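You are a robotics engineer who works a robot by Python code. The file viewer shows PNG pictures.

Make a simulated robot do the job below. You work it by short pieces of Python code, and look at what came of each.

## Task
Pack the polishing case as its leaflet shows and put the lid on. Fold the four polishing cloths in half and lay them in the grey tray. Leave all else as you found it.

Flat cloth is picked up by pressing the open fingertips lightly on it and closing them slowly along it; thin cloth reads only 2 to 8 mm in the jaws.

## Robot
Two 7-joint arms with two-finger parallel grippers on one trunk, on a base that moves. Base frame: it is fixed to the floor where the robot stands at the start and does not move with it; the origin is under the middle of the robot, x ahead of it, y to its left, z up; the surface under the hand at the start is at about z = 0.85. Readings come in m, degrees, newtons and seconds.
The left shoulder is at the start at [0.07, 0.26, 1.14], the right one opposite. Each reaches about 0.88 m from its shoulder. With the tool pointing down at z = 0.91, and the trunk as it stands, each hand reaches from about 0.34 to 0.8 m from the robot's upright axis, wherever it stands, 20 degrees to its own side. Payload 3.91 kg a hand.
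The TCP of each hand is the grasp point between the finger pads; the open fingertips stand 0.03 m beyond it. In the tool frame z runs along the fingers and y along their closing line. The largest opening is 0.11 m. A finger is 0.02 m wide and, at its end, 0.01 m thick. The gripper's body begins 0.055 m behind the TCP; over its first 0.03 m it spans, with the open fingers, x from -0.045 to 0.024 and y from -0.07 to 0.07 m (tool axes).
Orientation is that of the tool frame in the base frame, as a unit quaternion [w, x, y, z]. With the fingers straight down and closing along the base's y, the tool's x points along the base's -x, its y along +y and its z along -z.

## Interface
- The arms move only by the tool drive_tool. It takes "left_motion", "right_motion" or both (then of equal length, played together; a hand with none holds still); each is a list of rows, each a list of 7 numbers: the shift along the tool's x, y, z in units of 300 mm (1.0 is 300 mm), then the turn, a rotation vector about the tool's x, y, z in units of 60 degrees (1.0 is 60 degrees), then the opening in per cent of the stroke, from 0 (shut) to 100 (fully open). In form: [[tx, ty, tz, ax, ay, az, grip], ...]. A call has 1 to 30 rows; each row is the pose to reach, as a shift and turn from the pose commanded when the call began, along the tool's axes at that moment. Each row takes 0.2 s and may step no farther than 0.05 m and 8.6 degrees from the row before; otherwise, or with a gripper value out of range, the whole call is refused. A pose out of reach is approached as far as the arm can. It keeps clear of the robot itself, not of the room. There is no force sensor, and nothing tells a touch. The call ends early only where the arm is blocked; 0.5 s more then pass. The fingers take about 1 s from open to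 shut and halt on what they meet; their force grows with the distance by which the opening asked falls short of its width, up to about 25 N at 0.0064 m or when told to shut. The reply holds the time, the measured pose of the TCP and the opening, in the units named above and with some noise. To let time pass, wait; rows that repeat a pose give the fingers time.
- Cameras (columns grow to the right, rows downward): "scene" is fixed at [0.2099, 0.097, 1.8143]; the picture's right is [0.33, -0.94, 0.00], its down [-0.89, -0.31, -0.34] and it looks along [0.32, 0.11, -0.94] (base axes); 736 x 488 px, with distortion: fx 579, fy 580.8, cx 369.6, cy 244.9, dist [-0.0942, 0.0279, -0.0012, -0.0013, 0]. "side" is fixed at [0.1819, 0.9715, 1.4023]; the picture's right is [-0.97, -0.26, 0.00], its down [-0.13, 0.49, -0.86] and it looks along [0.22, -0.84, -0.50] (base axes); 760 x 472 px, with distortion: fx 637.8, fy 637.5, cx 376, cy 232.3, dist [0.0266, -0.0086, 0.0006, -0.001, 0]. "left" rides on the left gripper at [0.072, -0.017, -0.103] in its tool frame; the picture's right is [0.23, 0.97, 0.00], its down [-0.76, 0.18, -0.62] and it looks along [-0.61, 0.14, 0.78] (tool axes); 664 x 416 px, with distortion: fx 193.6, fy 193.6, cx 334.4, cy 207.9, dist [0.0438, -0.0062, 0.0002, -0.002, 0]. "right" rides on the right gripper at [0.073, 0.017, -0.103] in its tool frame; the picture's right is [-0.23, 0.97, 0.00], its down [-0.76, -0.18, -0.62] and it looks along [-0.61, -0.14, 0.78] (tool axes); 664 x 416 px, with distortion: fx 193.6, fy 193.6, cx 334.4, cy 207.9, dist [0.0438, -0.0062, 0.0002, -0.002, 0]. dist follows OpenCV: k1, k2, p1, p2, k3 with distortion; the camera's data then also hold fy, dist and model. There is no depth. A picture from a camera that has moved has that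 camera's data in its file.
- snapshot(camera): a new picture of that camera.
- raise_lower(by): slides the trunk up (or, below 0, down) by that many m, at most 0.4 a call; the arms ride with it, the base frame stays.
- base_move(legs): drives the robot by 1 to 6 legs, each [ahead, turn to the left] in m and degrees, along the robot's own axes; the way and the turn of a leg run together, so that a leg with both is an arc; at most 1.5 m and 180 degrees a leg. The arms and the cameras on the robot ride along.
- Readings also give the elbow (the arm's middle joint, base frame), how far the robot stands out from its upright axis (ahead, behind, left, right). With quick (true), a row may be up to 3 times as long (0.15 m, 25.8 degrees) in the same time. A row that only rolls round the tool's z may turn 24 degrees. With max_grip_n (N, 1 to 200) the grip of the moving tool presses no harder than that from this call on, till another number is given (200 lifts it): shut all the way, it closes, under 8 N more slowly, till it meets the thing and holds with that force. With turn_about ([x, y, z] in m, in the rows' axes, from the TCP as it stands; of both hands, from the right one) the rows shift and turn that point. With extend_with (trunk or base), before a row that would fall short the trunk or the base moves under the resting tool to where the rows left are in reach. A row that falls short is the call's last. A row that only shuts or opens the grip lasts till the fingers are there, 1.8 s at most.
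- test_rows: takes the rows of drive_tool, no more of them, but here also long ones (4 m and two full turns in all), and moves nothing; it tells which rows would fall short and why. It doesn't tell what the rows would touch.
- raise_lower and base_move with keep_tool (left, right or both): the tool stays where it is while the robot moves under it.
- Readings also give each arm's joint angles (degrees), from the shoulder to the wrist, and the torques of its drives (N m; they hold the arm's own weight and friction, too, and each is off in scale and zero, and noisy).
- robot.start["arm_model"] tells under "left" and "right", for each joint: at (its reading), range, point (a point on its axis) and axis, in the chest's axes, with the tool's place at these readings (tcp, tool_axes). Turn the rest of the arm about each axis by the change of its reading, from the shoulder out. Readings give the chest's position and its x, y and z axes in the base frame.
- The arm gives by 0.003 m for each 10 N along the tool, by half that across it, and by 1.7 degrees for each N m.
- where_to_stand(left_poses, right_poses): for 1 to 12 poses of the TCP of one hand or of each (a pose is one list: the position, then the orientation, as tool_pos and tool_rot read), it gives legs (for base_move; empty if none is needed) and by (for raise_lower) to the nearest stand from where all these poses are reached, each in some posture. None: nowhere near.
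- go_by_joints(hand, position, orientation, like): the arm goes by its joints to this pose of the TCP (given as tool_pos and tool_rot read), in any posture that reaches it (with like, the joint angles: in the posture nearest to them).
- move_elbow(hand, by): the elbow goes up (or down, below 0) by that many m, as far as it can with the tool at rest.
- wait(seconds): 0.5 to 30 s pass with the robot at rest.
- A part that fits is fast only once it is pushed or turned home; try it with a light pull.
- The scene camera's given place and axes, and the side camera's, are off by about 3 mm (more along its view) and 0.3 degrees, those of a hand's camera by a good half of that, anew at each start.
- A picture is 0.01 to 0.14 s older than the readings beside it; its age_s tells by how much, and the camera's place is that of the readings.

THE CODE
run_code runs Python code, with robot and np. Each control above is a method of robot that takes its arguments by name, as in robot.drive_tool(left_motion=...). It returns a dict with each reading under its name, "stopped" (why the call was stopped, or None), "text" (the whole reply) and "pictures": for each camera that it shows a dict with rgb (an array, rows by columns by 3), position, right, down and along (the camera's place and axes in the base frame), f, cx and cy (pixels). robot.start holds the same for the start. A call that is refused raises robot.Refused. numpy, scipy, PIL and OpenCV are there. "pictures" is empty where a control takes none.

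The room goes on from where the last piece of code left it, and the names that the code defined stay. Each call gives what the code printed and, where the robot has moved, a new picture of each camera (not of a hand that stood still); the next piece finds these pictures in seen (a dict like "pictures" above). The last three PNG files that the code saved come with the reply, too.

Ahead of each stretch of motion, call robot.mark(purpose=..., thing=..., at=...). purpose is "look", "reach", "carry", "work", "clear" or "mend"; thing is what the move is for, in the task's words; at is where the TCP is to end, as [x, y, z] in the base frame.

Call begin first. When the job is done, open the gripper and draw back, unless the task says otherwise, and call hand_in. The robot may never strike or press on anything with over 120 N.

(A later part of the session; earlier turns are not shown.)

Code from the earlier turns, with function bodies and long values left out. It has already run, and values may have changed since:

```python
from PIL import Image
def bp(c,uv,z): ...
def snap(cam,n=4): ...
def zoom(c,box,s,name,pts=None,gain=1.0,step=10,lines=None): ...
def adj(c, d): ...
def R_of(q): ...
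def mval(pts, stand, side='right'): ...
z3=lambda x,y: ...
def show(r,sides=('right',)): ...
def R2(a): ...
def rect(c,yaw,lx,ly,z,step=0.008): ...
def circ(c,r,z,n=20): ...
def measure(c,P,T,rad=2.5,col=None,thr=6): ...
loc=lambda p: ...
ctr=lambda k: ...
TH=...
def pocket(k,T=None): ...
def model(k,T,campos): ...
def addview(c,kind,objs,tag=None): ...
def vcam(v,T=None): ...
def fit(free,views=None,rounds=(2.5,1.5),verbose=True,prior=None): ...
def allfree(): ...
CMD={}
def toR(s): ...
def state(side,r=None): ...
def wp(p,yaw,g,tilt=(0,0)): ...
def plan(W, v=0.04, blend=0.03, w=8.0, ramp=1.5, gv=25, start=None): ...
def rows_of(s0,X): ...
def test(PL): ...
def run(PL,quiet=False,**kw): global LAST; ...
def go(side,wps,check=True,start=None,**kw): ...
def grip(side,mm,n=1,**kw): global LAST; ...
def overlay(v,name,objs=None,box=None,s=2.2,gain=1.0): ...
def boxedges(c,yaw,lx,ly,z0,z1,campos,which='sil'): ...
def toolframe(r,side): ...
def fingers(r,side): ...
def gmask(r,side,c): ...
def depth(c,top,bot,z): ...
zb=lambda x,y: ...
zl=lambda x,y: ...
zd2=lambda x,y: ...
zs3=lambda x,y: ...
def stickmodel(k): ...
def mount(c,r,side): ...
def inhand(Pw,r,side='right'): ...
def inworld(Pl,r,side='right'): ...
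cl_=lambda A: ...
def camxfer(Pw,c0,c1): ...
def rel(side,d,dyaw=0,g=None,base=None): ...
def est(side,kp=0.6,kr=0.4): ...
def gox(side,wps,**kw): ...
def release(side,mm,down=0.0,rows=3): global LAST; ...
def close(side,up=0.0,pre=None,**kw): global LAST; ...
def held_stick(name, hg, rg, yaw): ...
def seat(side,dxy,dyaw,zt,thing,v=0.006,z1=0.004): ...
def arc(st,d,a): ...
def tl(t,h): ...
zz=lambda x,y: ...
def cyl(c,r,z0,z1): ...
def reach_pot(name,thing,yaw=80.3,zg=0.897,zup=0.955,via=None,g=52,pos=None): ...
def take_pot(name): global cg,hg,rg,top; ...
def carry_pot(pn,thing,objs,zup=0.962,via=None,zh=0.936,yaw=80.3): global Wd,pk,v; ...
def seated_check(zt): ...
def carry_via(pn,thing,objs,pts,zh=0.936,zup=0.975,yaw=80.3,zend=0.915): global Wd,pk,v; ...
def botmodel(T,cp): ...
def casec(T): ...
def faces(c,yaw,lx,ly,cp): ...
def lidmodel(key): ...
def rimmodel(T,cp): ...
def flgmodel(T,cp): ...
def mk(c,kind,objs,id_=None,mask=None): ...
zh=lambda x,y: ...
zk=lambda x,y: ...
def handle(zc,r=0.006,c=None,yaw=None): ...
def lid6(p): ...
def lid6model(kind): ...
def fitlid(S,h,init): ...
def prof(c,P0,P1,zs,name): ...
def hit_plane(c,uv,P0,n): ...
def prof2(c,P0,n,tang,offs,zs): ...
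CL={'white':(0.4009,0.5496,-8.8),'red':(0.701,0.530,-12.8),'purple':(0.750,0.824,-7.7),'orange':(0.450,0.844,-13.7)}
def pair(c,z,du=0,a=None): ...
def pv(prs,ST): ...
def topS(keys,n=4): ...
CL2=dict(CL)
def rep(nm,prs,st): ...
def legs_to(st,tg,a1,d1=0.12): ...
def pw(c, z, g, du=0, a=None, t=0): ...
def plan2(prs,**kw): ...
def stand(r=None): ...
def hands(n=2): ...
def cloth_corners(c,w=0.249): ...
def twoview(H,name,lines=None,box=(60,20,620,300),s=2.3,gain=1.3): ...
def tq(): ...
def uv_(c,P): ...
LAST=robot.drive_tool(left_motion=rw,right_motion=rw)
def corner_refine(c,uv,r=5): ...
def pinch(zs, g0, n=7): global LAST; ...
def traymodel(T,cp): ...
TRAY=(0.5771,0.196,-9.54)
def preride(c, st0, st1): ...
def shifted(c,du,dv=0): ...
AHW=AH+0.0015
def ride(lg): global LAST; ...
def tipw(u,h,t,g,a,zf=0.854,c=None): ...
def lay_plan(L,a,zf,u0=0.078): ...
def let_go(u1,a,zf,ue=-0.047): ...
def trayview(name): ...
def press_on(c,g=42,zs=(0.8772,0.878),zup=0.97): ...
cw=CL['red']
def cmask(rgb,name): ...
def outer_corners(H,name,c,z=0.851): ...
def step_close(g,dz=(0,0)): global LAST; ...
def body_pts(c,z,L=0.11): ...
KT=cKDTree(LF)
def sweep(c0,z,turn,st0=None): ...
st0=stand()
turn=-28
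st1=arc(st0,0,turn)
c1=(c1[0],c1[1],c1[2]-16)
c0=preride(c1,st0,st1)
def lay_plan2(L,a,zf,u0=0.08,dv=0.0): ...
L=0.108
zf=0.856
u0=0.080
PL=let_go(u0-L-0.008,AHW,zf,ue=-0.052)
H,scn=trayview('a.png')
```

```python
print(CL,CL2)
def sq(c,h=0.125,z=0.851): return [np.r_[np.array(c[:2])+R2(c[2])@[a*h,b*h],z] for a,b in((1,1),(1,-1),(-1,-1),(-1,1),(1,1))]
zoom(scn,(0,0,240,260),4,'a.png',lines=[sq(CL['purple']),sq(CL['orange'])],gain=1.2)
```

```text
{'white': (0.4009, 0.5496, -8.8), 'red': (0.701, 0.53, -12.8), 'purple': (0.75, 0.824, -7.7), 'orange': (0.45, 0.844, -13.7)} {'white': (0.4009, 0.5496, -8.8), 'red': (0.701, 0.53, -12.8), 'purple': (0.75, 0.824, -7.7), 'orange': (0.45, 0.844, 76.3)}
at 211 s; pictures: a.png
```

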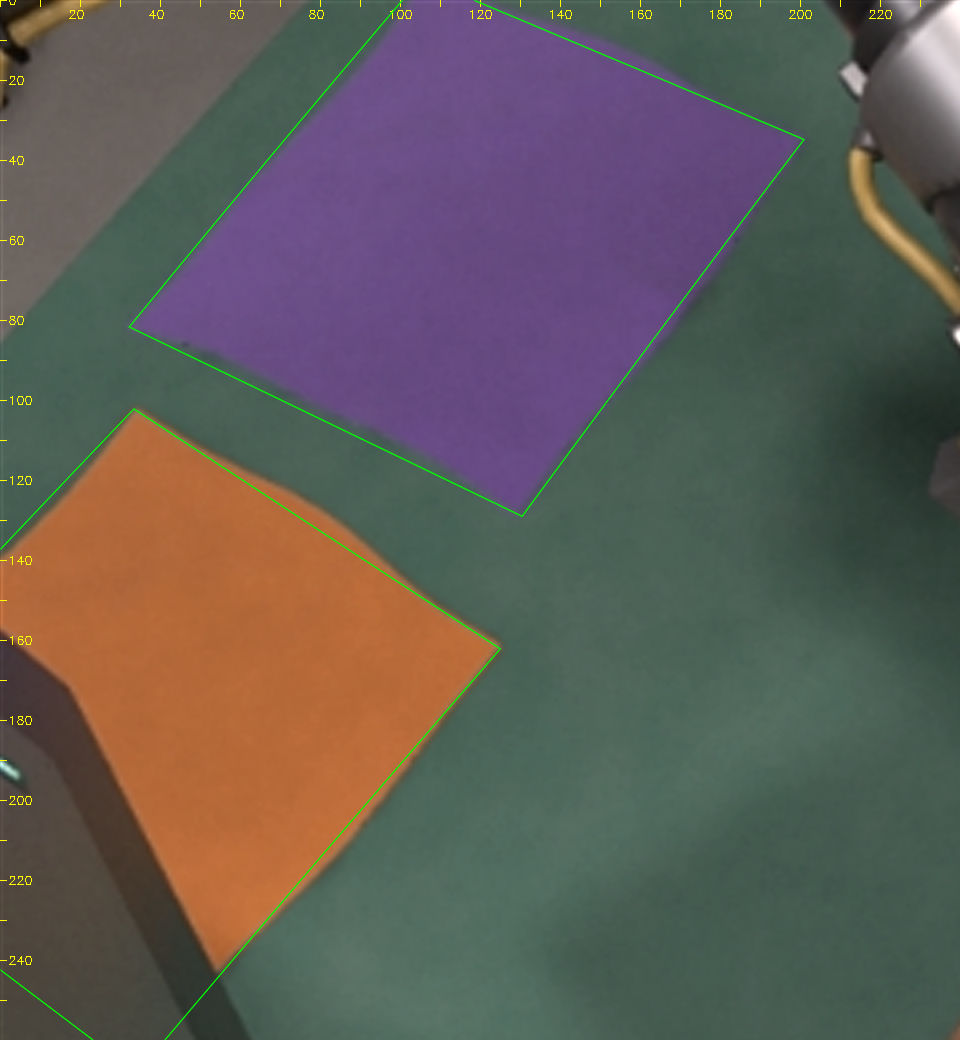

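```python
st=stand()
for nm,c in (('purple',CL['purple']),('orange2',CL2['orange']),('orange',CL['orange'])):
    print(nm)
    for h in ((0,5,10,15,20,25) if nm=='purple' else (15,25,30,35,40,45,50,55,60)):
        s=[st[0],st[1],h,st[3]]
        o=[]
        for z in (0.876,0.97,1.05):
            pl,pr=pair(c,z); o.append((float(mval([pl],s,'left').round(2)[0]),float(mval([pr],s,'right').round(2)[0])))
        print('  ',h,o)
print(LAST['text'])
```

```text
purple
   0 [(25.889999389648438, -1.0), (19.610000610351562, -1.0), (18.31999969482422, -1.0)]
   5 [(24.979999542236328, -1.0), (21.920000076293945, -0.9900000095367432), (19.719999313354492, -0.8600000143051147)]
   10 [(24.420000076293945, 4.110000133514404), (20.469999313354492, 5.269999980926514), (17.700000762939453, 6.079999923706055)]
   15 [(22.209999084472656, 11.220000267028809), (20.93000030517578, 13.399999618530273), (18.479999542236328, 13.930000305175781)]
   20 [(16.56999969482422, 18.6200008392334), (17.889999389648438, 19.8799991607666), (15.260000228881836, 20.450000762939453)]
   25 [(7.96999979019165, 22.8700008392334), (9.40999984741211, 20.829999923706055), (9.960000038146973, 22.850000381469727)]
orange2
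   15 [(10.510000228881836, 0.7699999809265137), (-1.0, 0.9900000095367432), (-1.0, 1.9600000381469727)]
   25 [(16.260000228881836, 11.529999732971191), (3.5299999713897705, 10.989999771118164), (-1.0, 11.680000305175781)]
   30 [(18.31999969482422, 15.819999694824219), (7.559999942779541, 16.020000457763672), (0.7900000214576721, 17.18000030517578)]
   35 [(20.239999771118164, 20.479999542236328), (11.1899995803833, 20.780000686645508), (4.679999828338623, 20.829999923706055)]
   40 [(20.8700008392334, 23.1299991607666), (15.579999923706055, 23.8700008392334), (9.75, 23.799999237060547)]
   45 [(21.68000030517578, 22.43000030517578), (19.56999969482422, 22.549999237060547), (14.079999923706055, 25.15999984741211)]
   50 [(18.68000030517578, 23.149999618530273), (20.25, 22.729999542236328), (18.450000762939453, 23.670000076293945)]
   55 [(17.65999984741211, 22.440000534057617), (17.020000457763672, 22.5), (18.420000076293945, 18.940000534057617)]
   60 [(13.770000457763672, 23.719999313354492), (13.529999732971191, 20.030000686645508), (15.649999618530273, 14.210000038146973)]
orange
   15 [(24.399999618530273, 2.369999885559082), (15.779999732971191, 1.850000023841858), (9.600000381469727, 1.850000023841858)]
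   25 [(24.34000015258789, 9.140000343322754), (21.989999771118164, 8.550000190734863), (19.75, 8.9399995803833)]
   30 [(22.299999237060547, 12.960000038146973), (24.059999465942383, 11.100000381469727), (22.6299991607666, 11.630000114440918)]
   35 [(22.309999465942383, 15.84000015258789), (23.030000686645508, 13.930000305175781), (24.739999771118164, 15.770000457763672)]
   40 [(23.170000076293945, 17.389999389648438), (23.040000915527344, 16.219999313354492), (23.6299991607666, 14.640000343322754)]
   45 [(22.959999084472656, 19.559999465942383), (22.559999465942383, 16.729999542236328), (24.84000015258789, 10.510000228881836)]
   50 [(18.639999389648438, 18.65999984741211), (19.489999771118164, 12.300000190734863), (19.530000686645508, 7.019999980926514)]
   55 [(13.760000228881836, 18.649999618530273), (14.5600004196167, 9.09000015258789), (15.5, 2.5)]
   60 [(8.920000076293945, 17.139999389648438), (8.569999694824219, 5.329999923706055), (10.670000076293945, -0.5400000214576721)]
time: 211.5
left_tool_pos: [0.5632, 0.3115, 1.0162]
left_tool_rot: [0.001, 0.765, 0.644, 0.0]
left_width: 0.044
left_joint angles: [97.0, 0.3, -110.3, 95.6, -69.2, 4.8, 120.8]
left_joint torques: [21.02, 0.98, 7.16, -1.49, 0.0, -0.15, 0.0]
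left_elbow: [0.67, 0.506, 1.363]
right_tool_pos: [0.5264, 0.0911, 1.0157]
right_tool_rot: [-0.001, -0.645, 0.764, 0.001]
right_width: 0.044
right_joint angles: [100.6, 18.4, -121.1, 86.8, -62.9, 11.7, 42.3]
right_joint torques: [32.71, -0.19, 6.55, -1.27, -0.22, -0.15, 0.08]
right_elbow: [0.317, 0.036, 1.38]
left joints allow a turn about the tool's z of: [310.0, -50.0]
right joints allow a turn about the tool's z of: [130.0, -220.0]
trunk travel left (down, up): [-0.836, 0.104]
robot x, y, heading: [0.1695, 0.5752, -35.9]
stands out: [0.63, 0.28, 0.32, 0.44]
chest position: [0.171, 0.577, 1.3275]
chest axes: [[0.8123, -0.5832, -0.0001], [0.5832, 0.8123, 0.0002], [0.0, -0.0002, 1.0]]
at 211 s; pictures: none, as the robot has not moved
```

```python
s0=robot.start['pictures']['scene']
zoom(s0,(0,0,736,488),1.6,'a.png',lines=[[[0.1819,0.9715,0],[0.1819,0.9715,1.0]],[np.r_[st[:2]+0.35*np.array([np.cos(a),np.sin(a)]),0.2] for a in np.linspace(0,2*np.pi,25)]],gain=1.3,step=50)
Image.fromarray(robot.start['pictures']['side']['rgb']).save('b.png')
```

```text
at 211 s; pictures: a.png, b.png
```

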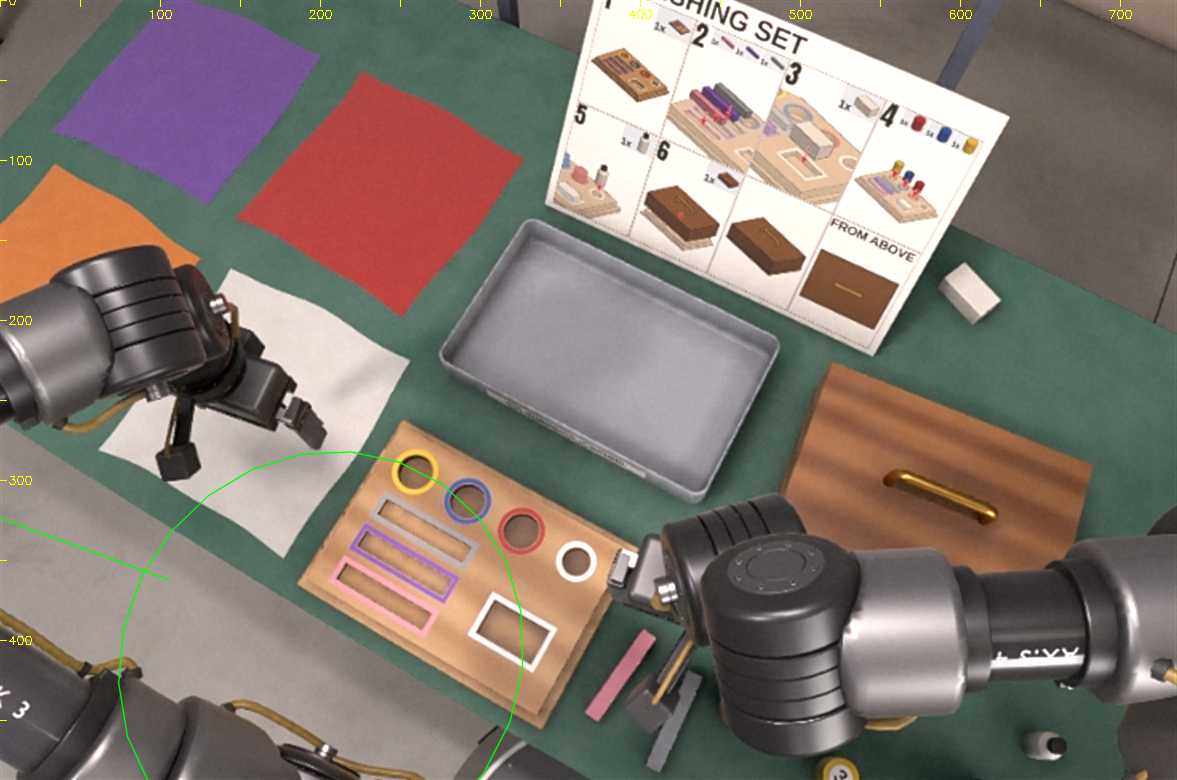

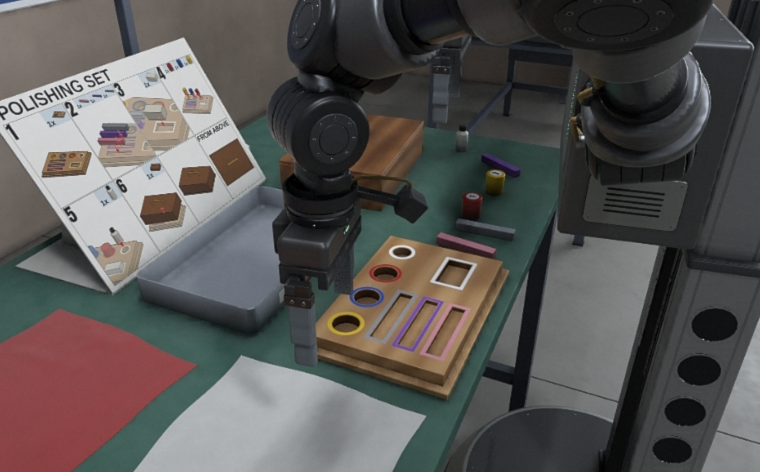

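```python
def hand_pts(side):
    r=LAST; R=R_of(r[side+'_tool_rot']).as_matrix(); p=np.array(r[side+'_tool_pos'])
    Q=[[x,y,z] for x in(-0.01,0.01) for y in(-0.035,0.035) for z in(0.03,)]+[[x,y,z] for x in(-0.045,0.024) for y in(-0.07,0.07) for z in(-0.055,-0.09)]+[[0.1,y,z] for y in(-0.04,0.04) for z in(-0.09,-0.13)]
    return p+np.array(Q)@R.T
def sweep_now(turn):
    st0=stand(); P=np.vstack([hand_pts(s) for s in('left','right')]); out=[]
    for a in np.linspace(0,turn,15):
        Q=P.copy(); Q[:,:2]=st0[:2]+(P[:,:2]-st0[:2])@R2(a).T; out.append(KT.query(Q)[0].min())
    return np.round(out,3)
cl=sweep_now(55); print(cl); assert cl.min()>0.025
cw=CL['purple']
robot.mark(purpose='reach',thing='purple polishing cloth',at=list(map(float,pw(cw,0.88,0)[1][:3])))
ride([[0,55]])
H=hands(); scn=adj(snap('scene',2),TH['c_scene'])
twoview(H,'b.png',lines=[sq(cw)],box=(20,0,644,280),s=2)
```

```text
[0.186 0.167 0.143 0.121 0.101 0.083 0.068 0.055 0.049 0.044 0.05  0.088 0.106 0.139 0.179]
t 214.5 stopped None base [0.1738, 0.5747, 19.1] chest z 1.3274
  left [0.6151 0.7434 1.0161] yaw -44.5 tilt 0.1 w 0.044 q [96.9, 0.2, -110.2, 95.3, -69.4, 4.9, 121.2] el [0.517, 0.943, 1.362]
  right [0.7735 0.587  1.0155] yaw 135.2 tilt 0.1 w 0.044 q [100.6, 18.4, -121.1, 86.7, -62.9, 11.7, 42.2] el [0.697, 0.385, 1.379]
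at 214 s; pictures: scene, right, left, side, b.png
```

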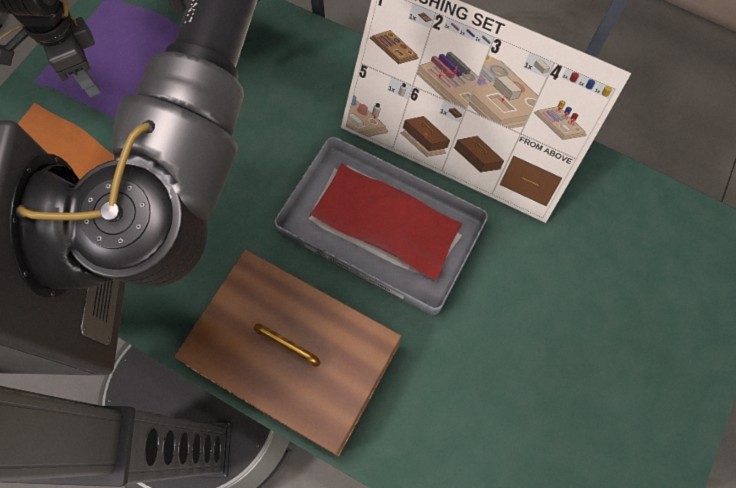

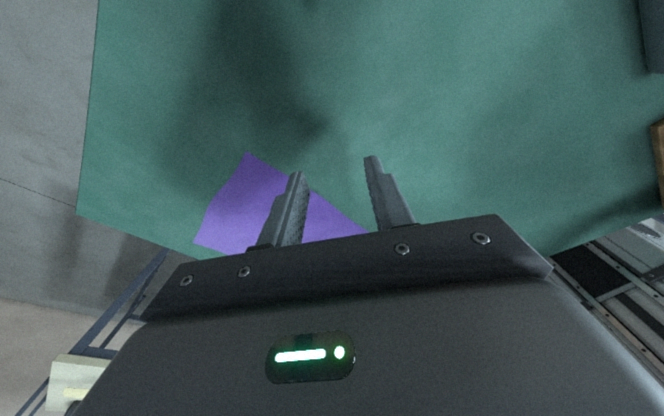

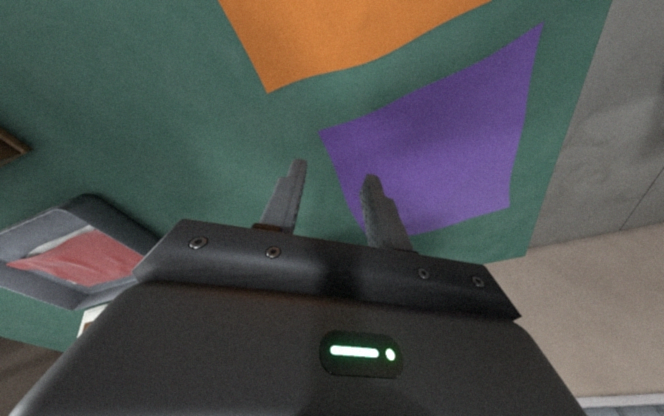

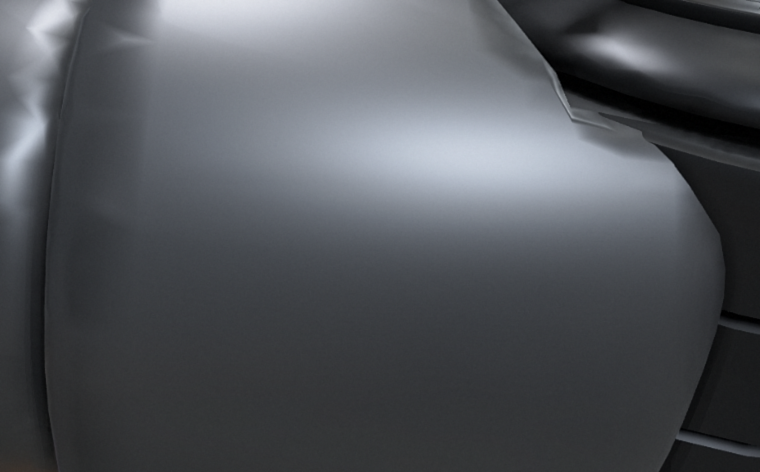

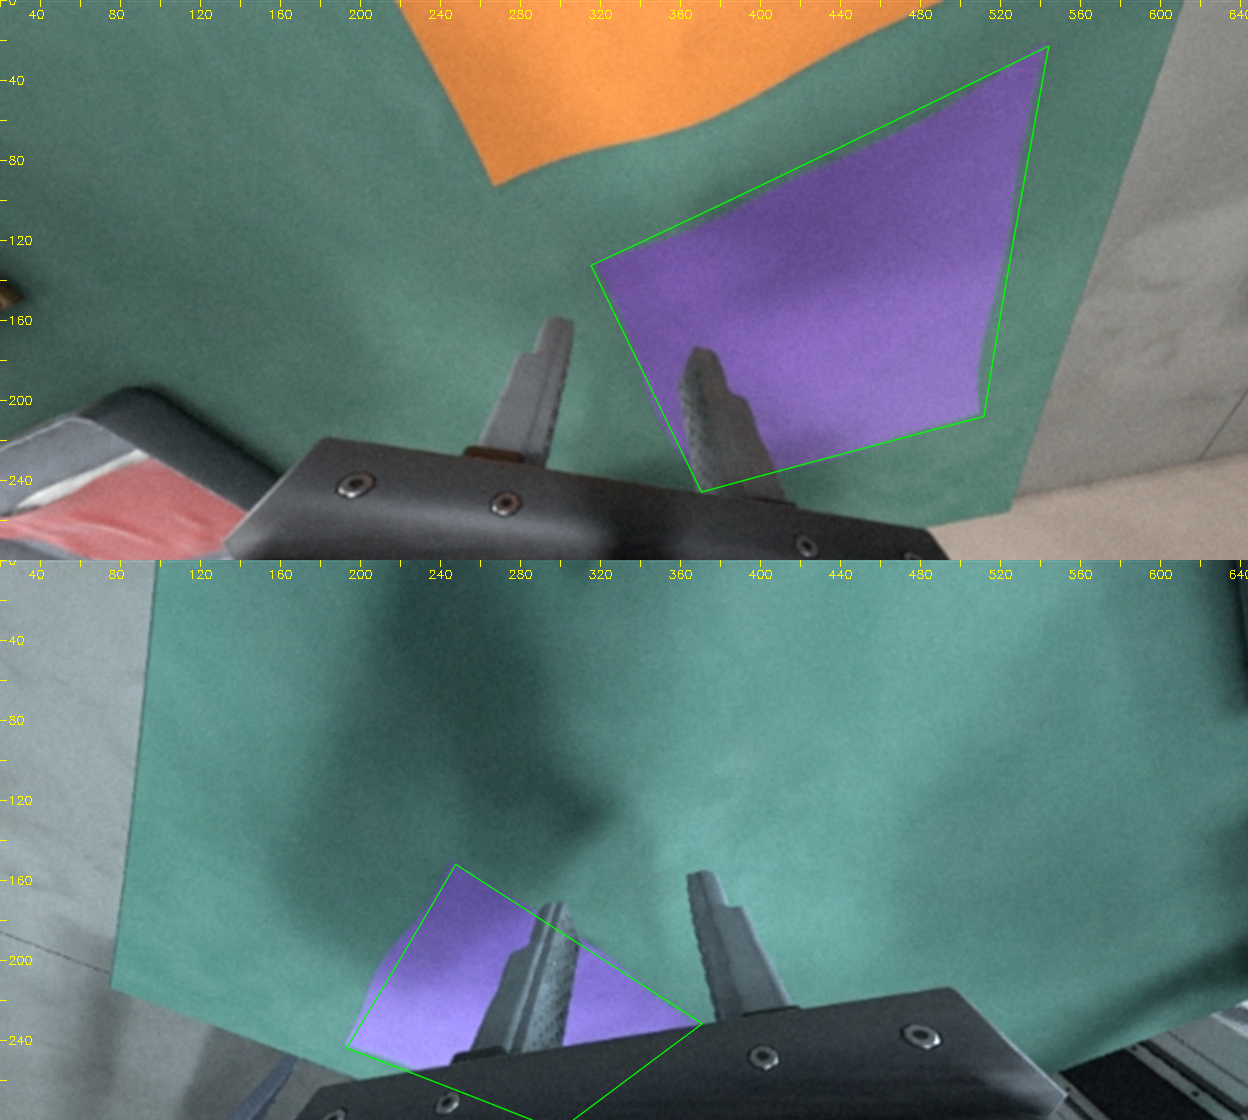

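```python
P=np.vstack([bp(H['left'],np.array([[318.5,131.5],[542.5,24.5],[510,206.5]]),0.851),bp(H['right'],np.array([[248.5,152.5],[194,242.5]]),0.851)])
q=uv_(cw,P); print(q)
# near-right, near-left, far-left, far-left(right cam), far-right
nr,nl,fl,fr=q[0],q[1],(q[2]+q[4])/2,q[3]
ml,mr=(nl+fl)/2,(nr+fr)/2; ce=(ml+mr)/2; dy=np.degrees(np.arctan2(-(ml-mr)[0],(ml-mr)[1])); print(ce,dy)
cw=shifted(cw,*ce); cw=(cw[0],cw[1],cw[2]+dy); print(cw)
a=pw(cw,0.97,42); m=pw(cw,0.893,42)
print(test(plan2([a,m],v=[0.04,0.025],blend=[0.035,0],w=7)))
```

```text
[[-0.1244 -0.1205]
 [-0.1242  0.1238]
 [ 0.1202  0.1221]
 [ 0.1237 -0.125 ]
 [ 0.1247  0.1198]]
[-0.0006 -0.0002] 0.11981767911820321
(np.float64(0.7493691661075101), np.float64(0.8238963794078645), np.float64(-7.580182320881797))
test (12 rows): every row is in reach
every row is in reach
at 214 s; pictures: scene, side
```

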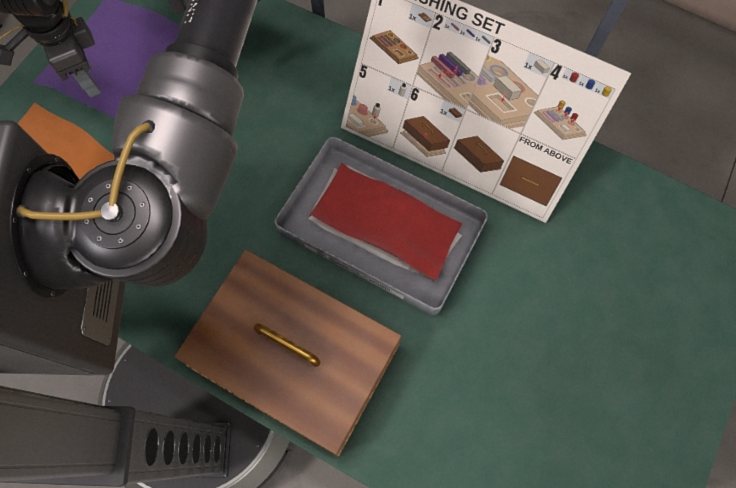

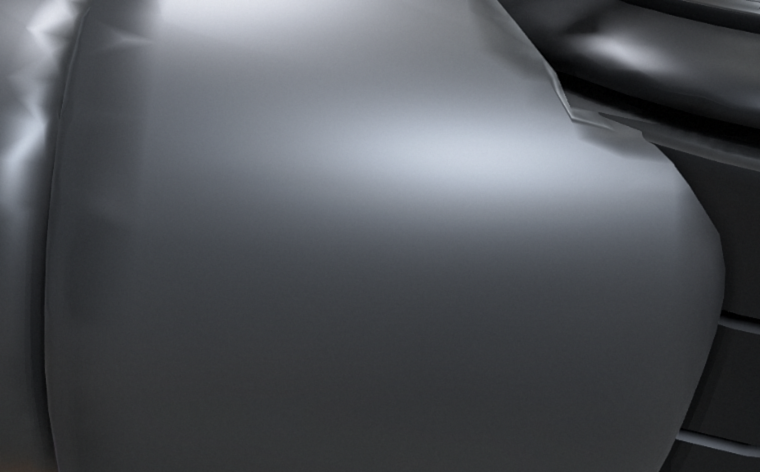

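```python
robot.mark(purpose='reach',thing='purple polishing cloth',at=list(map(float,pw(cw,0.88,0)[1][:3])))
press_on(cw,g=42,zs=(0.8772,0.878))
H=hands(); outer_corners(H,'purple',cw); twoview(H,'b.png')
```

```text
test (15 rows): every row is in reach
t 218.0 stopped None base [0.1738, 0.5747, 19.1] chest z 1.3277
  left [0.7593 0.9123 0.8789] yaw -97.4 tilt 0.3 w 0.042 q [77.1, -11.0, -146.0, 21.4, -49.5, 40.6, 28.2] el [0.515, 0.877, 1.221]
  right [0.7369 0.7341 0.8813] yaw 82.6 tilt 0.0 w 0.042 q [79.2, -6.8, -116.4, 48.4, -64.0, 7.9, 85.9] el [0.6419, 0.541, 1.244]
  z 0.8789 0.8813 cmd 0.8772 0.878 tq [24.09, -0.41, 0.58, -4.29] [29.0, -0.52, 2.92, -0.97]
   left near 122.0 (v 126.4) far 119.7 (v 125.5) w 42.0   right near 120.9 (v -119.9) far 123.9 (v -122.4) w 42.0
at 218 s; pictures: scene, right, left, side, b.png
```

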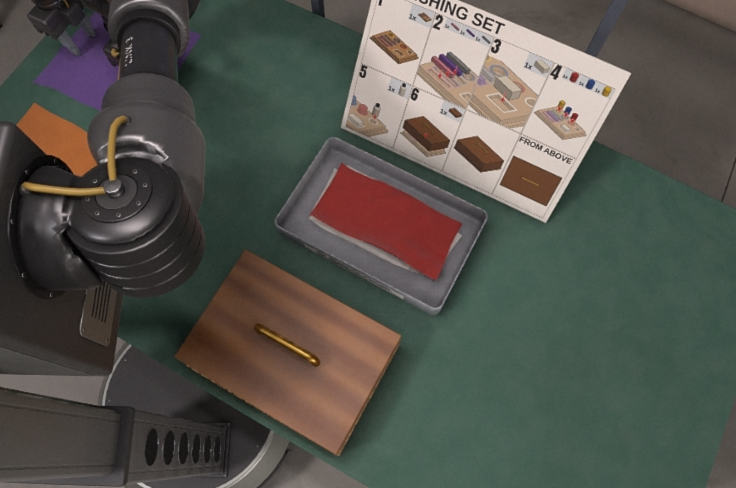

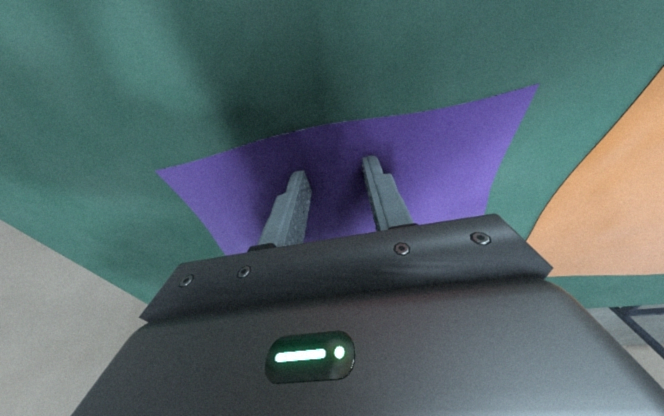

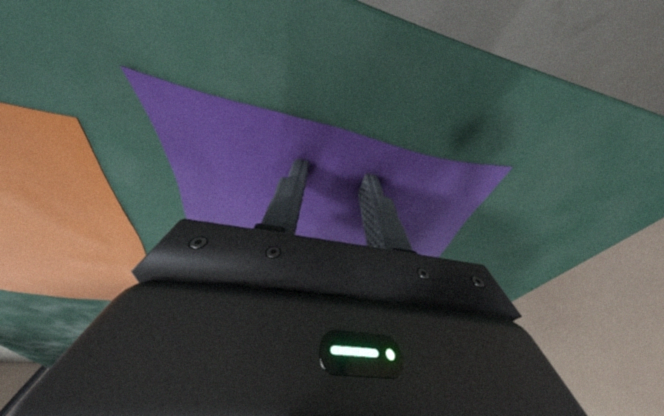

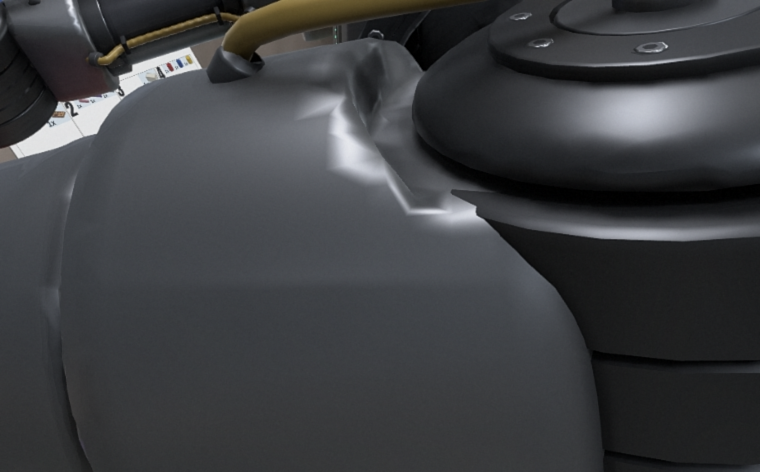

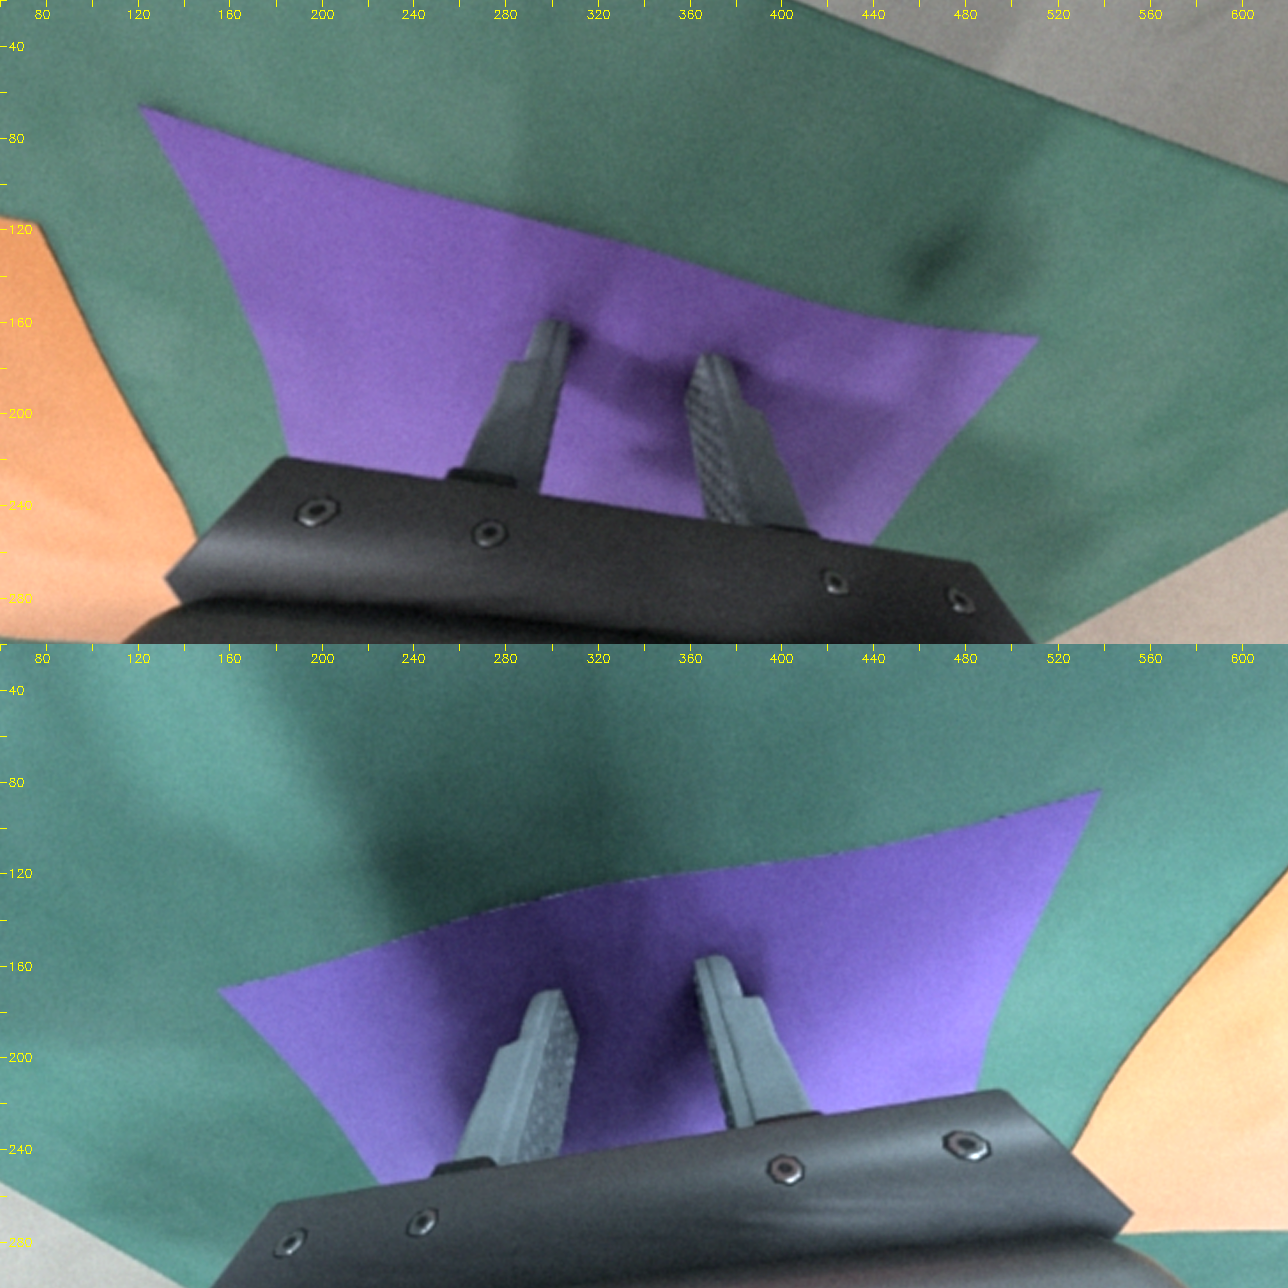

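```python
def pinch(name,c):
    dz=[0.0037-(LAST[s+'_tool_pos'][2]-CMD[s][2]) for s in('left','right')]; print(np.round(dz,4))
    for g in (35,27,18,9,0):
        step_close(g,dz); dz=(0,0)
        if g in (27,0):
            H=hands(1); o=outer_corners(H,name,c); tq()
            sk=[abs((o[s][0,0]+o[s][1,0])/2-uv_(c,LAST[s+'_tool_pos'])[0]) for s in o]
            if g==27 and max(sk)>0.006: print('skewed',sk); break
    return H
robot.mark(purpose='work',thing='purple polishing cloth',at=list(map(float,pw(cw,0.88,0)[1][:3])))
H=pinch('purple',cw); twoview(H,'b.png'); show(LAST,('left','right'))
```

```text
[0.002  0.0004]
   left near 114.8 (v 126.5) far 121.2 (v 123.1) w 26.8   right near 113.5 (v -120.2) far 118.3 (v -124.1) w 26.6
  z 0.8787 0.8812 cmd 0.8752 0.8776 tq [23.2, -0.96, 1.4, -5.1] [28.12, 0.55, 1.84, -1.46]
   left near 102.3 (v 127.9) far 116.7 (v 120.5) w 2.0   right near 104.9 (v -118.5) far 108.2 (v -126.4) w 8.8
  z 0.8787 0.8813 cmd 0.8752 0.8776 tq [23.31, -0.41, 1.04, -4.72] [27.72, -0.41, 2.51, -0.9]
t 228.3 stopped None base [0.1738, 0.5747, 19.1] chest z 1.3273
  left [0.7587 0.9122 0.8787] yaw -97.5 tilt 0.2 w 0.002 q [77.9, -10.7, -147.4, 23.4, -47.7, 41.0, 30.4] el [0.516, 0.88, 1.224]
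  right [0.7363 0.7351 0.8813] yaw 82.1 tilt 0.2 w 0.0088 q [79.1, -6.8, -116.1, 48.2, -64.1, 7.8, 86.3] el [0.642, 0.541, 1.244]
at 228 s; pictures: scene, right, left, side, b.png
```

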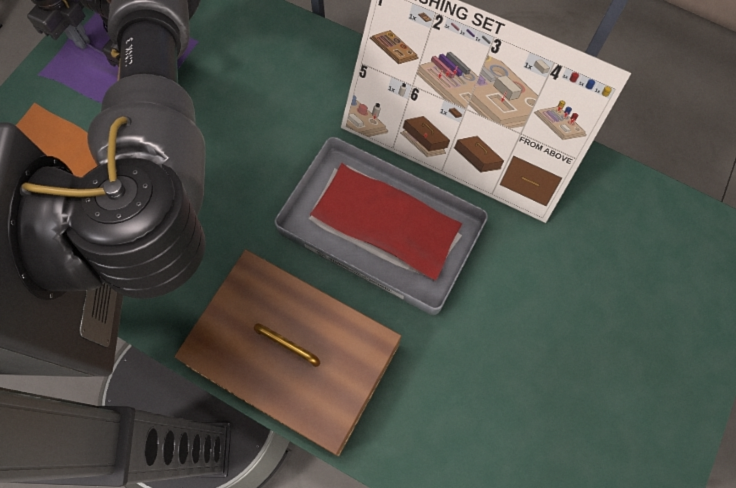

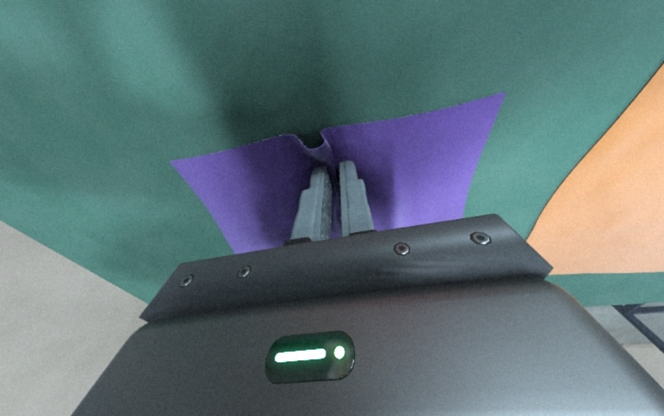

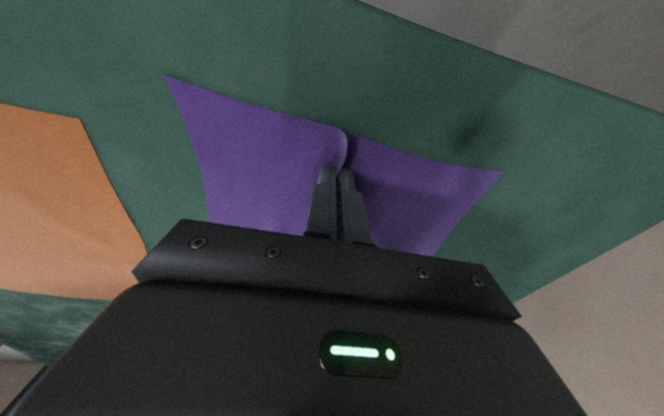

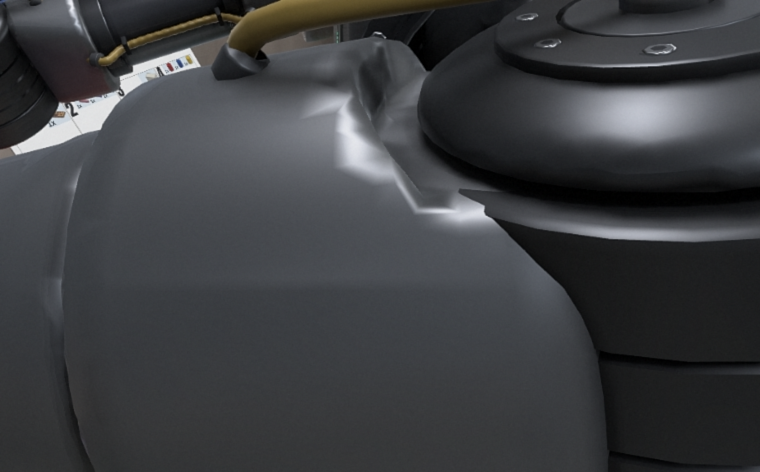

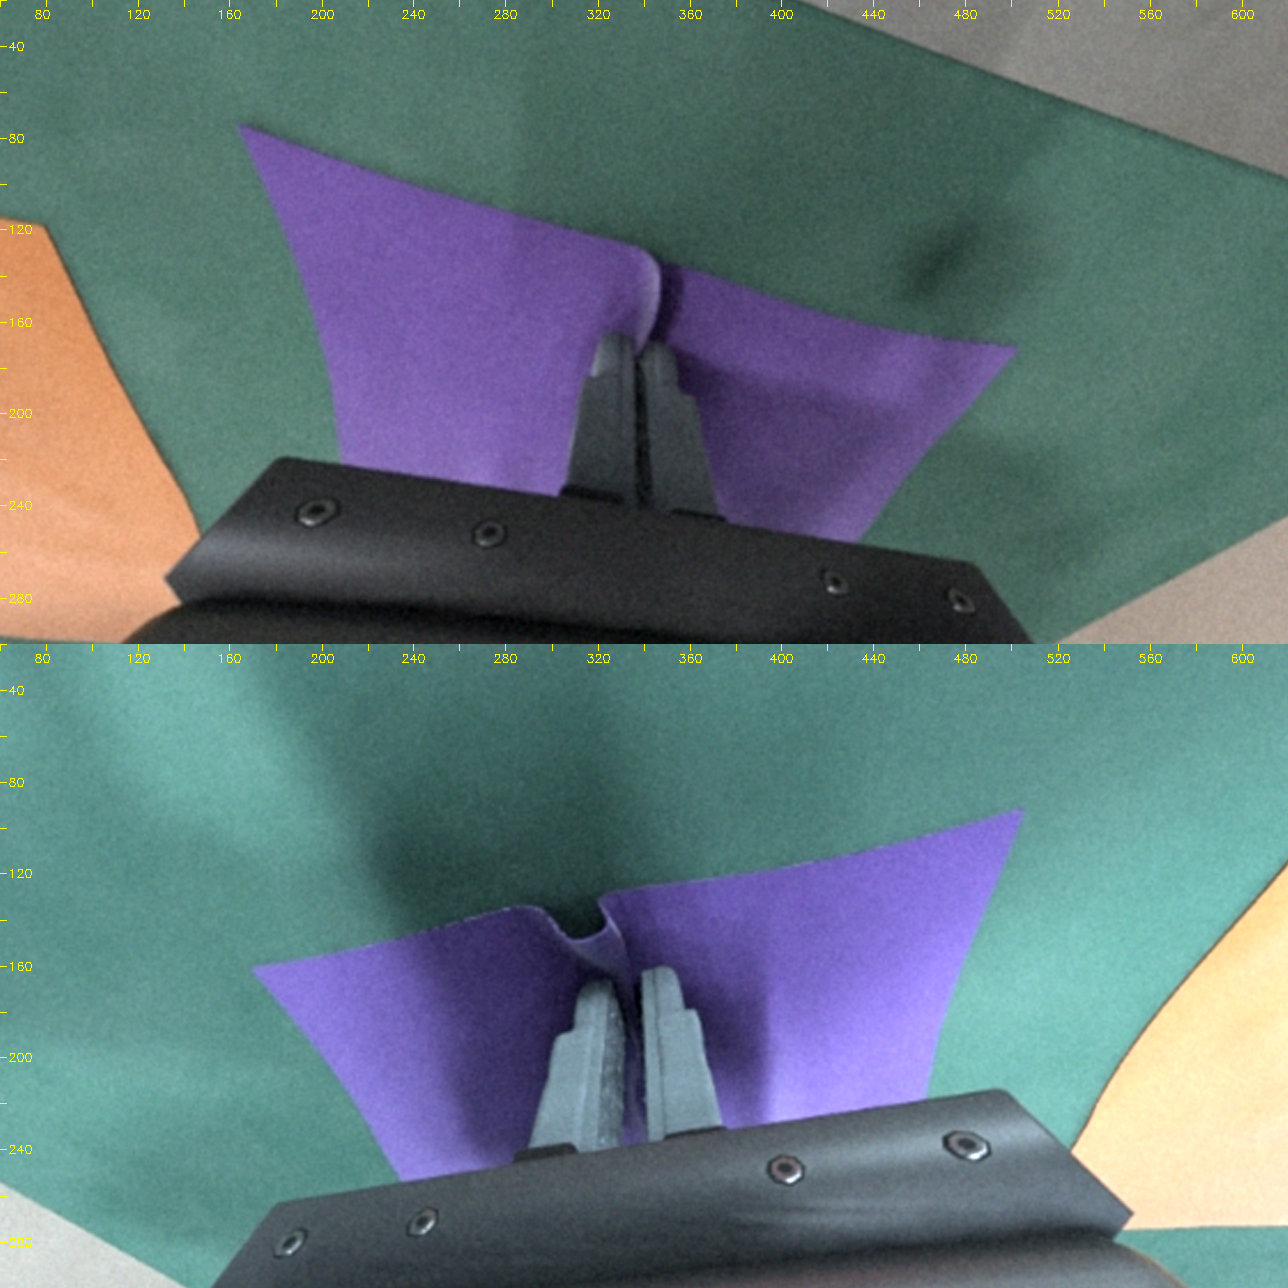

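```python
st0=stand(); turn=-55; st1=arc(st0,0,turn)
c1=shifted(TRAY,-0.005,0.055); c1=(c1[0],c1[1],c1[2]-18); c0=preride(c1,st0,st1); print(c0,sweep(c0,1.07,turn))
robot.mark(purpose='work',thing='purple polishing cloth',at=list(map(float,pw(c0,1.07,0)[1][:3])))
cm=shifted(cw,-0.02,-0.02)
PL=plan2([pw(cw,0.93,0),pw(cm,1.03,0,a=AHW),pw(c0,1.07,0,a=AHW)],v=[0.013,0.022,0.024],blend=[0.01,0.04,0],w=4.5,ramp=2.0,start={s:CMD[s].copy() for s in CMD})
assert 'every row' in test(PL)
# first part, then a look at the jaws' readings, then the rest
n=len(PL['left'][1]); k=int(np.argmax(PL['left'][1][:,2]>0.925))+1; print(n,k)
run({s:(s0,X[:k]) for s,(s0,X) in PL.items()})
if min(LAST['left_width'],LAST['right_width'])>0.001:
    run({s:(X[k-1],X[k:]) for s,(s0,X) in PL.items()})
H=hands(); twoview(H,'b.png')
```

```text
(np.float64(0.6725139665787997), np.float64(0.7272820485387709), np.float64(27.459999999999997)) [0.27  0.23  0.192 0.159 0.135 0.106 0.075 0.061 0.069 0.082 0.09  0.096 0.099 0.1   0.102]
test (19 rows): every row is in reach
19 6
t 230.0 stopped None base [0.1738, 0.5746, 19.1] chest z 1.3278
  left [0.7584 0.9118 0.9426] yaw -97.7 tilt 0.3 w 0.002 q [85.4, -5.3, -127.2, 33.3, -63.6, 27.2, 19.9] el [0.523, 0.911, 1.279]
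  right [0.7339 0.7328 0.9421] yaw 82.1 tilt 0.2 w 0.002 q [86.3, -3.0, -113.3, 60.2, -67.8, 7.9, 92.6] el [0.66, 0.523, 1.291]
t 233.3 stopped None base [0.1738, 0.5747, 19.1] chest z 1.326
  left [0.63   0.8083 1.0703] yaw -62.4 tilt 0.1 w 0.002 q [103.8, 8.0, -110.2, 96.5, -70.5, 11.7, 96.5] el [0.494, 0.99, 1.406]
  right [0.7142 0.6465 1.0701] yaw 117.5 tilt 0.2 w 0.002 q [106.5, 12.1, -116.5, 94.8, -65.6, 14.3, 73.5] el [0.684, 0.424, 1.42]
at 234 s; pictures: scene, right, left, side, b.png
```

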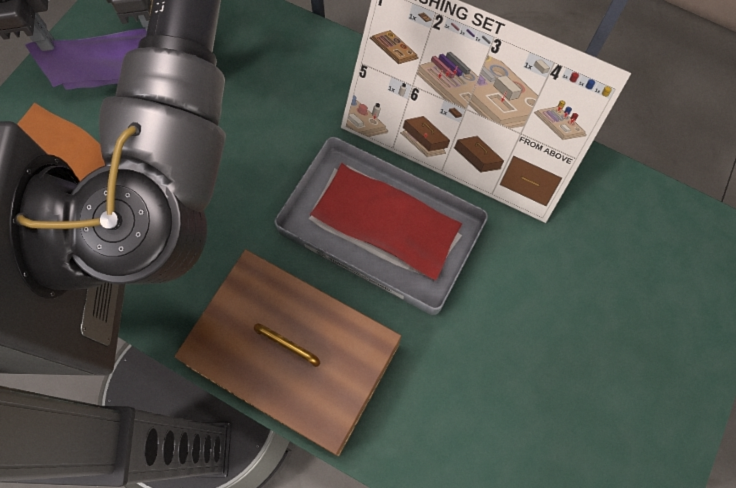

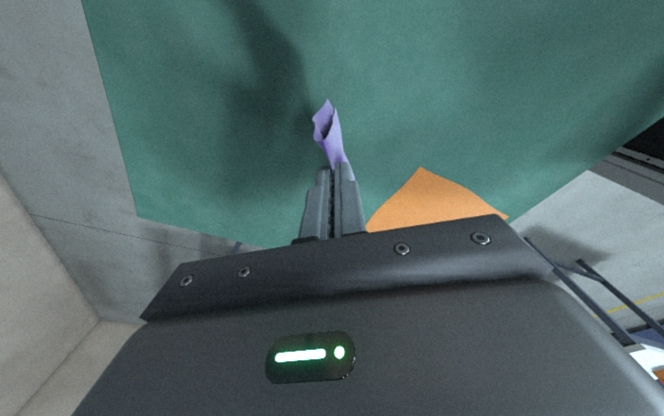

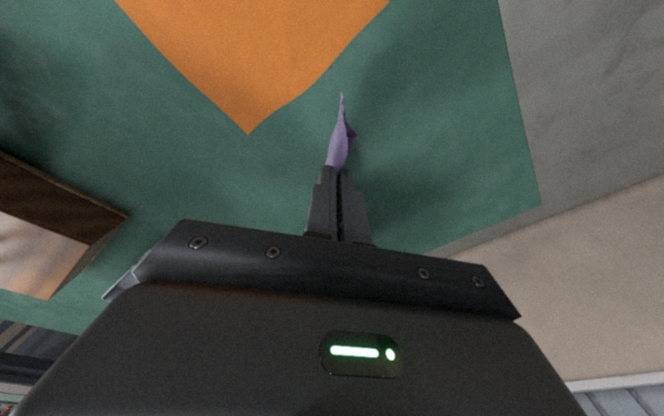

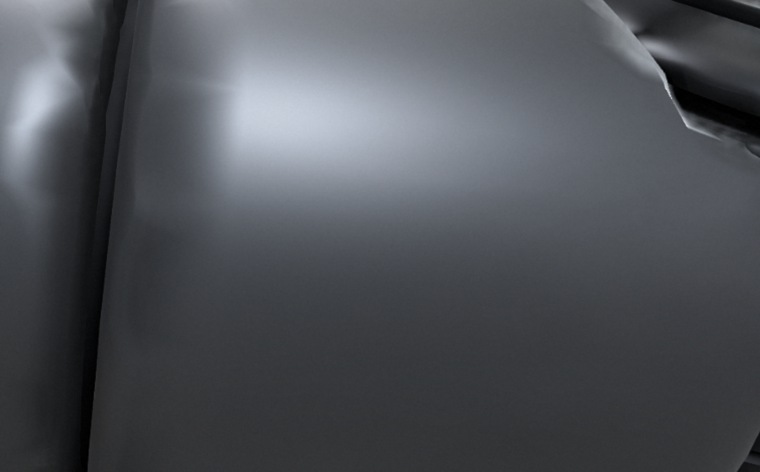

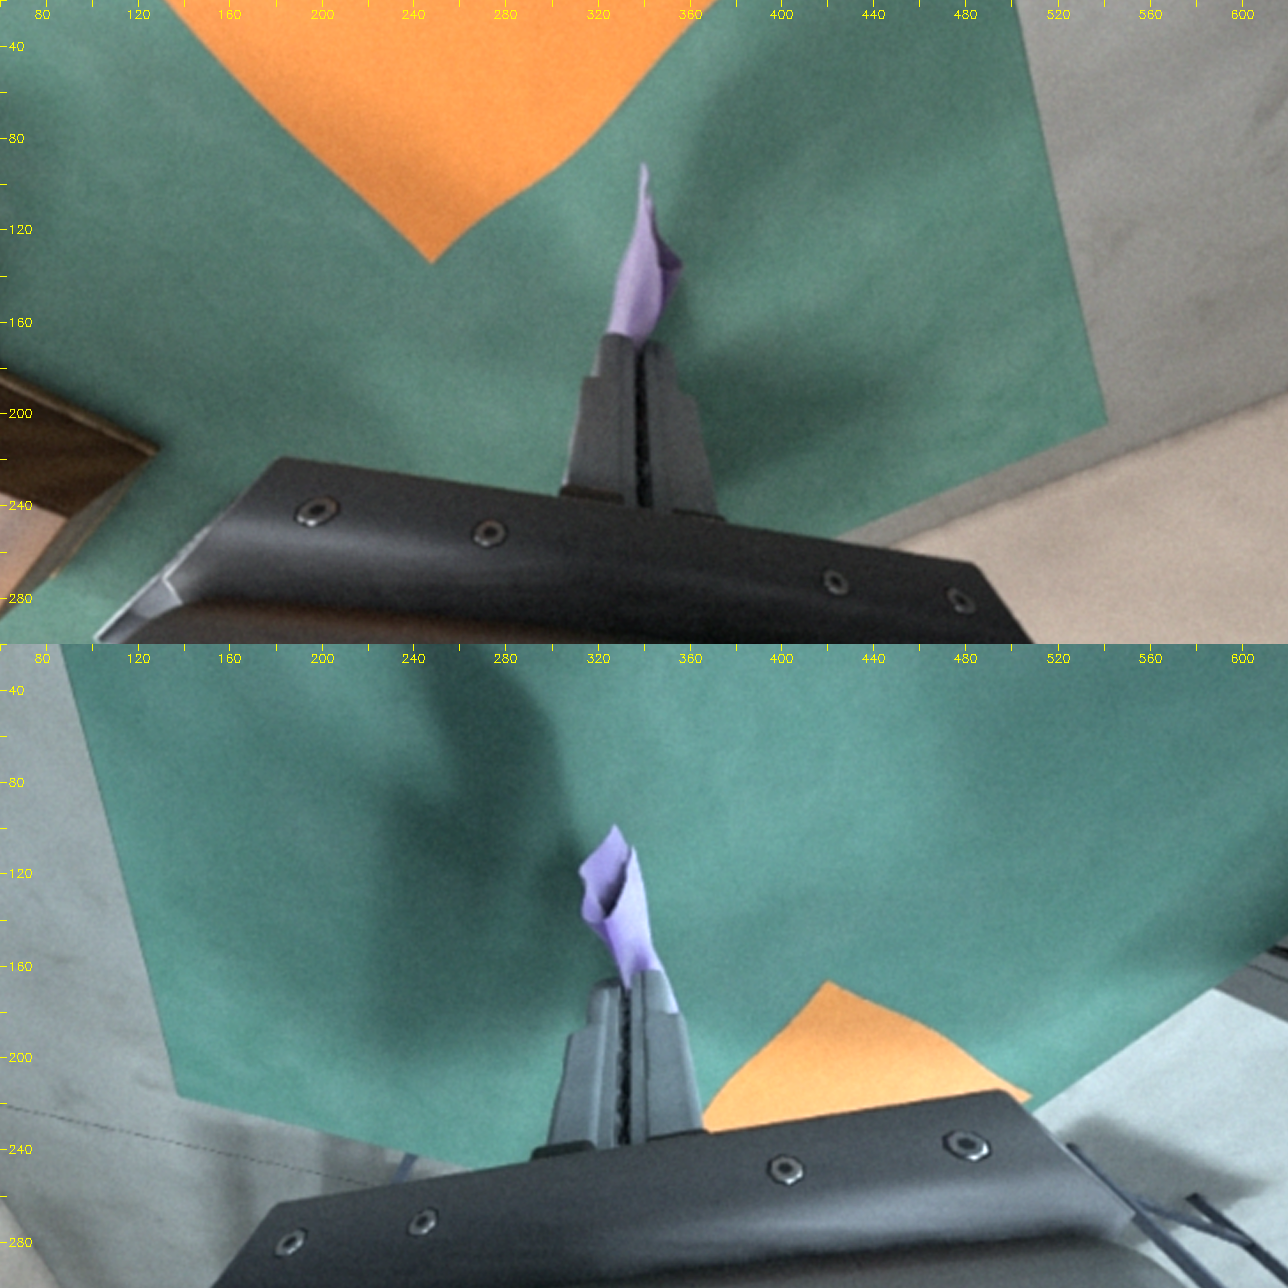

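```python
L=0.110; zf=0.859; u0=0.080
robot.mark(purpose='carry',thing='purple polishing cloth',at=list(map(float,tipw(u0-L-0.008,0.0105,22,0,AHW,zf)[1][:3])))
ride([[0,turn]])
assert min(LAST['left_width'],LAST['right_width'])>0.001
PL=lay_plan2(L,AHW,zf,u0)
assert 'every row' in test(PL)
run(PL); tq()
H=hands(); twoview(H,'b.png')
```

```text
t 237.4 stopped None base [0.1712, 0.577, -38.1] chest z 1.326
  left [0.6142 0.3171 1.0699] yaw -119.6 tilt 0.1 w 0.002 q [103.8, 8.0, -110.1, 96.4, -70.6, 11.7, 96.4] el [0.693, 0.529, 1.406]
  right [0.5241 0.1582 1.0703] yaw 60.3 tilt 0.3 w 0.002 q [106.5, 12.2, -116.5, 94.7, -65.7, 14.4, 73.4] el [0.32, 0.063, 1.42]
test (25 rows): every row is in reach
t 243.1 stopped None base [0.1712, 0.577, -38.0] chest z 1.3253
  left [0.5428 0.2943 0.897 ] yaw -99.5 tilt 21.9 w 0.002 q [83.8, -13.1, -122.2, 88.4, -74.3, -21.4, 133.9] el [0.601, 0.43, 1.27]
  right [0.5132 0.1141 0.897 ] yaw 80.6 tilt 21.8 w 0.002 q [84.2, 24.9, -120.6, 96.9, -40.3, -23.0, 37.4] el [0.259, 0.007, 1.2741]
  z 0.897 0.897 cmd 0.8973 0.8973 tq [19.39, -0.4, 6.0, -0.62] [30.58, 1.41, 6.69, -0.19]
at 243 s; pictures: scene, right, left, side, b.png
```

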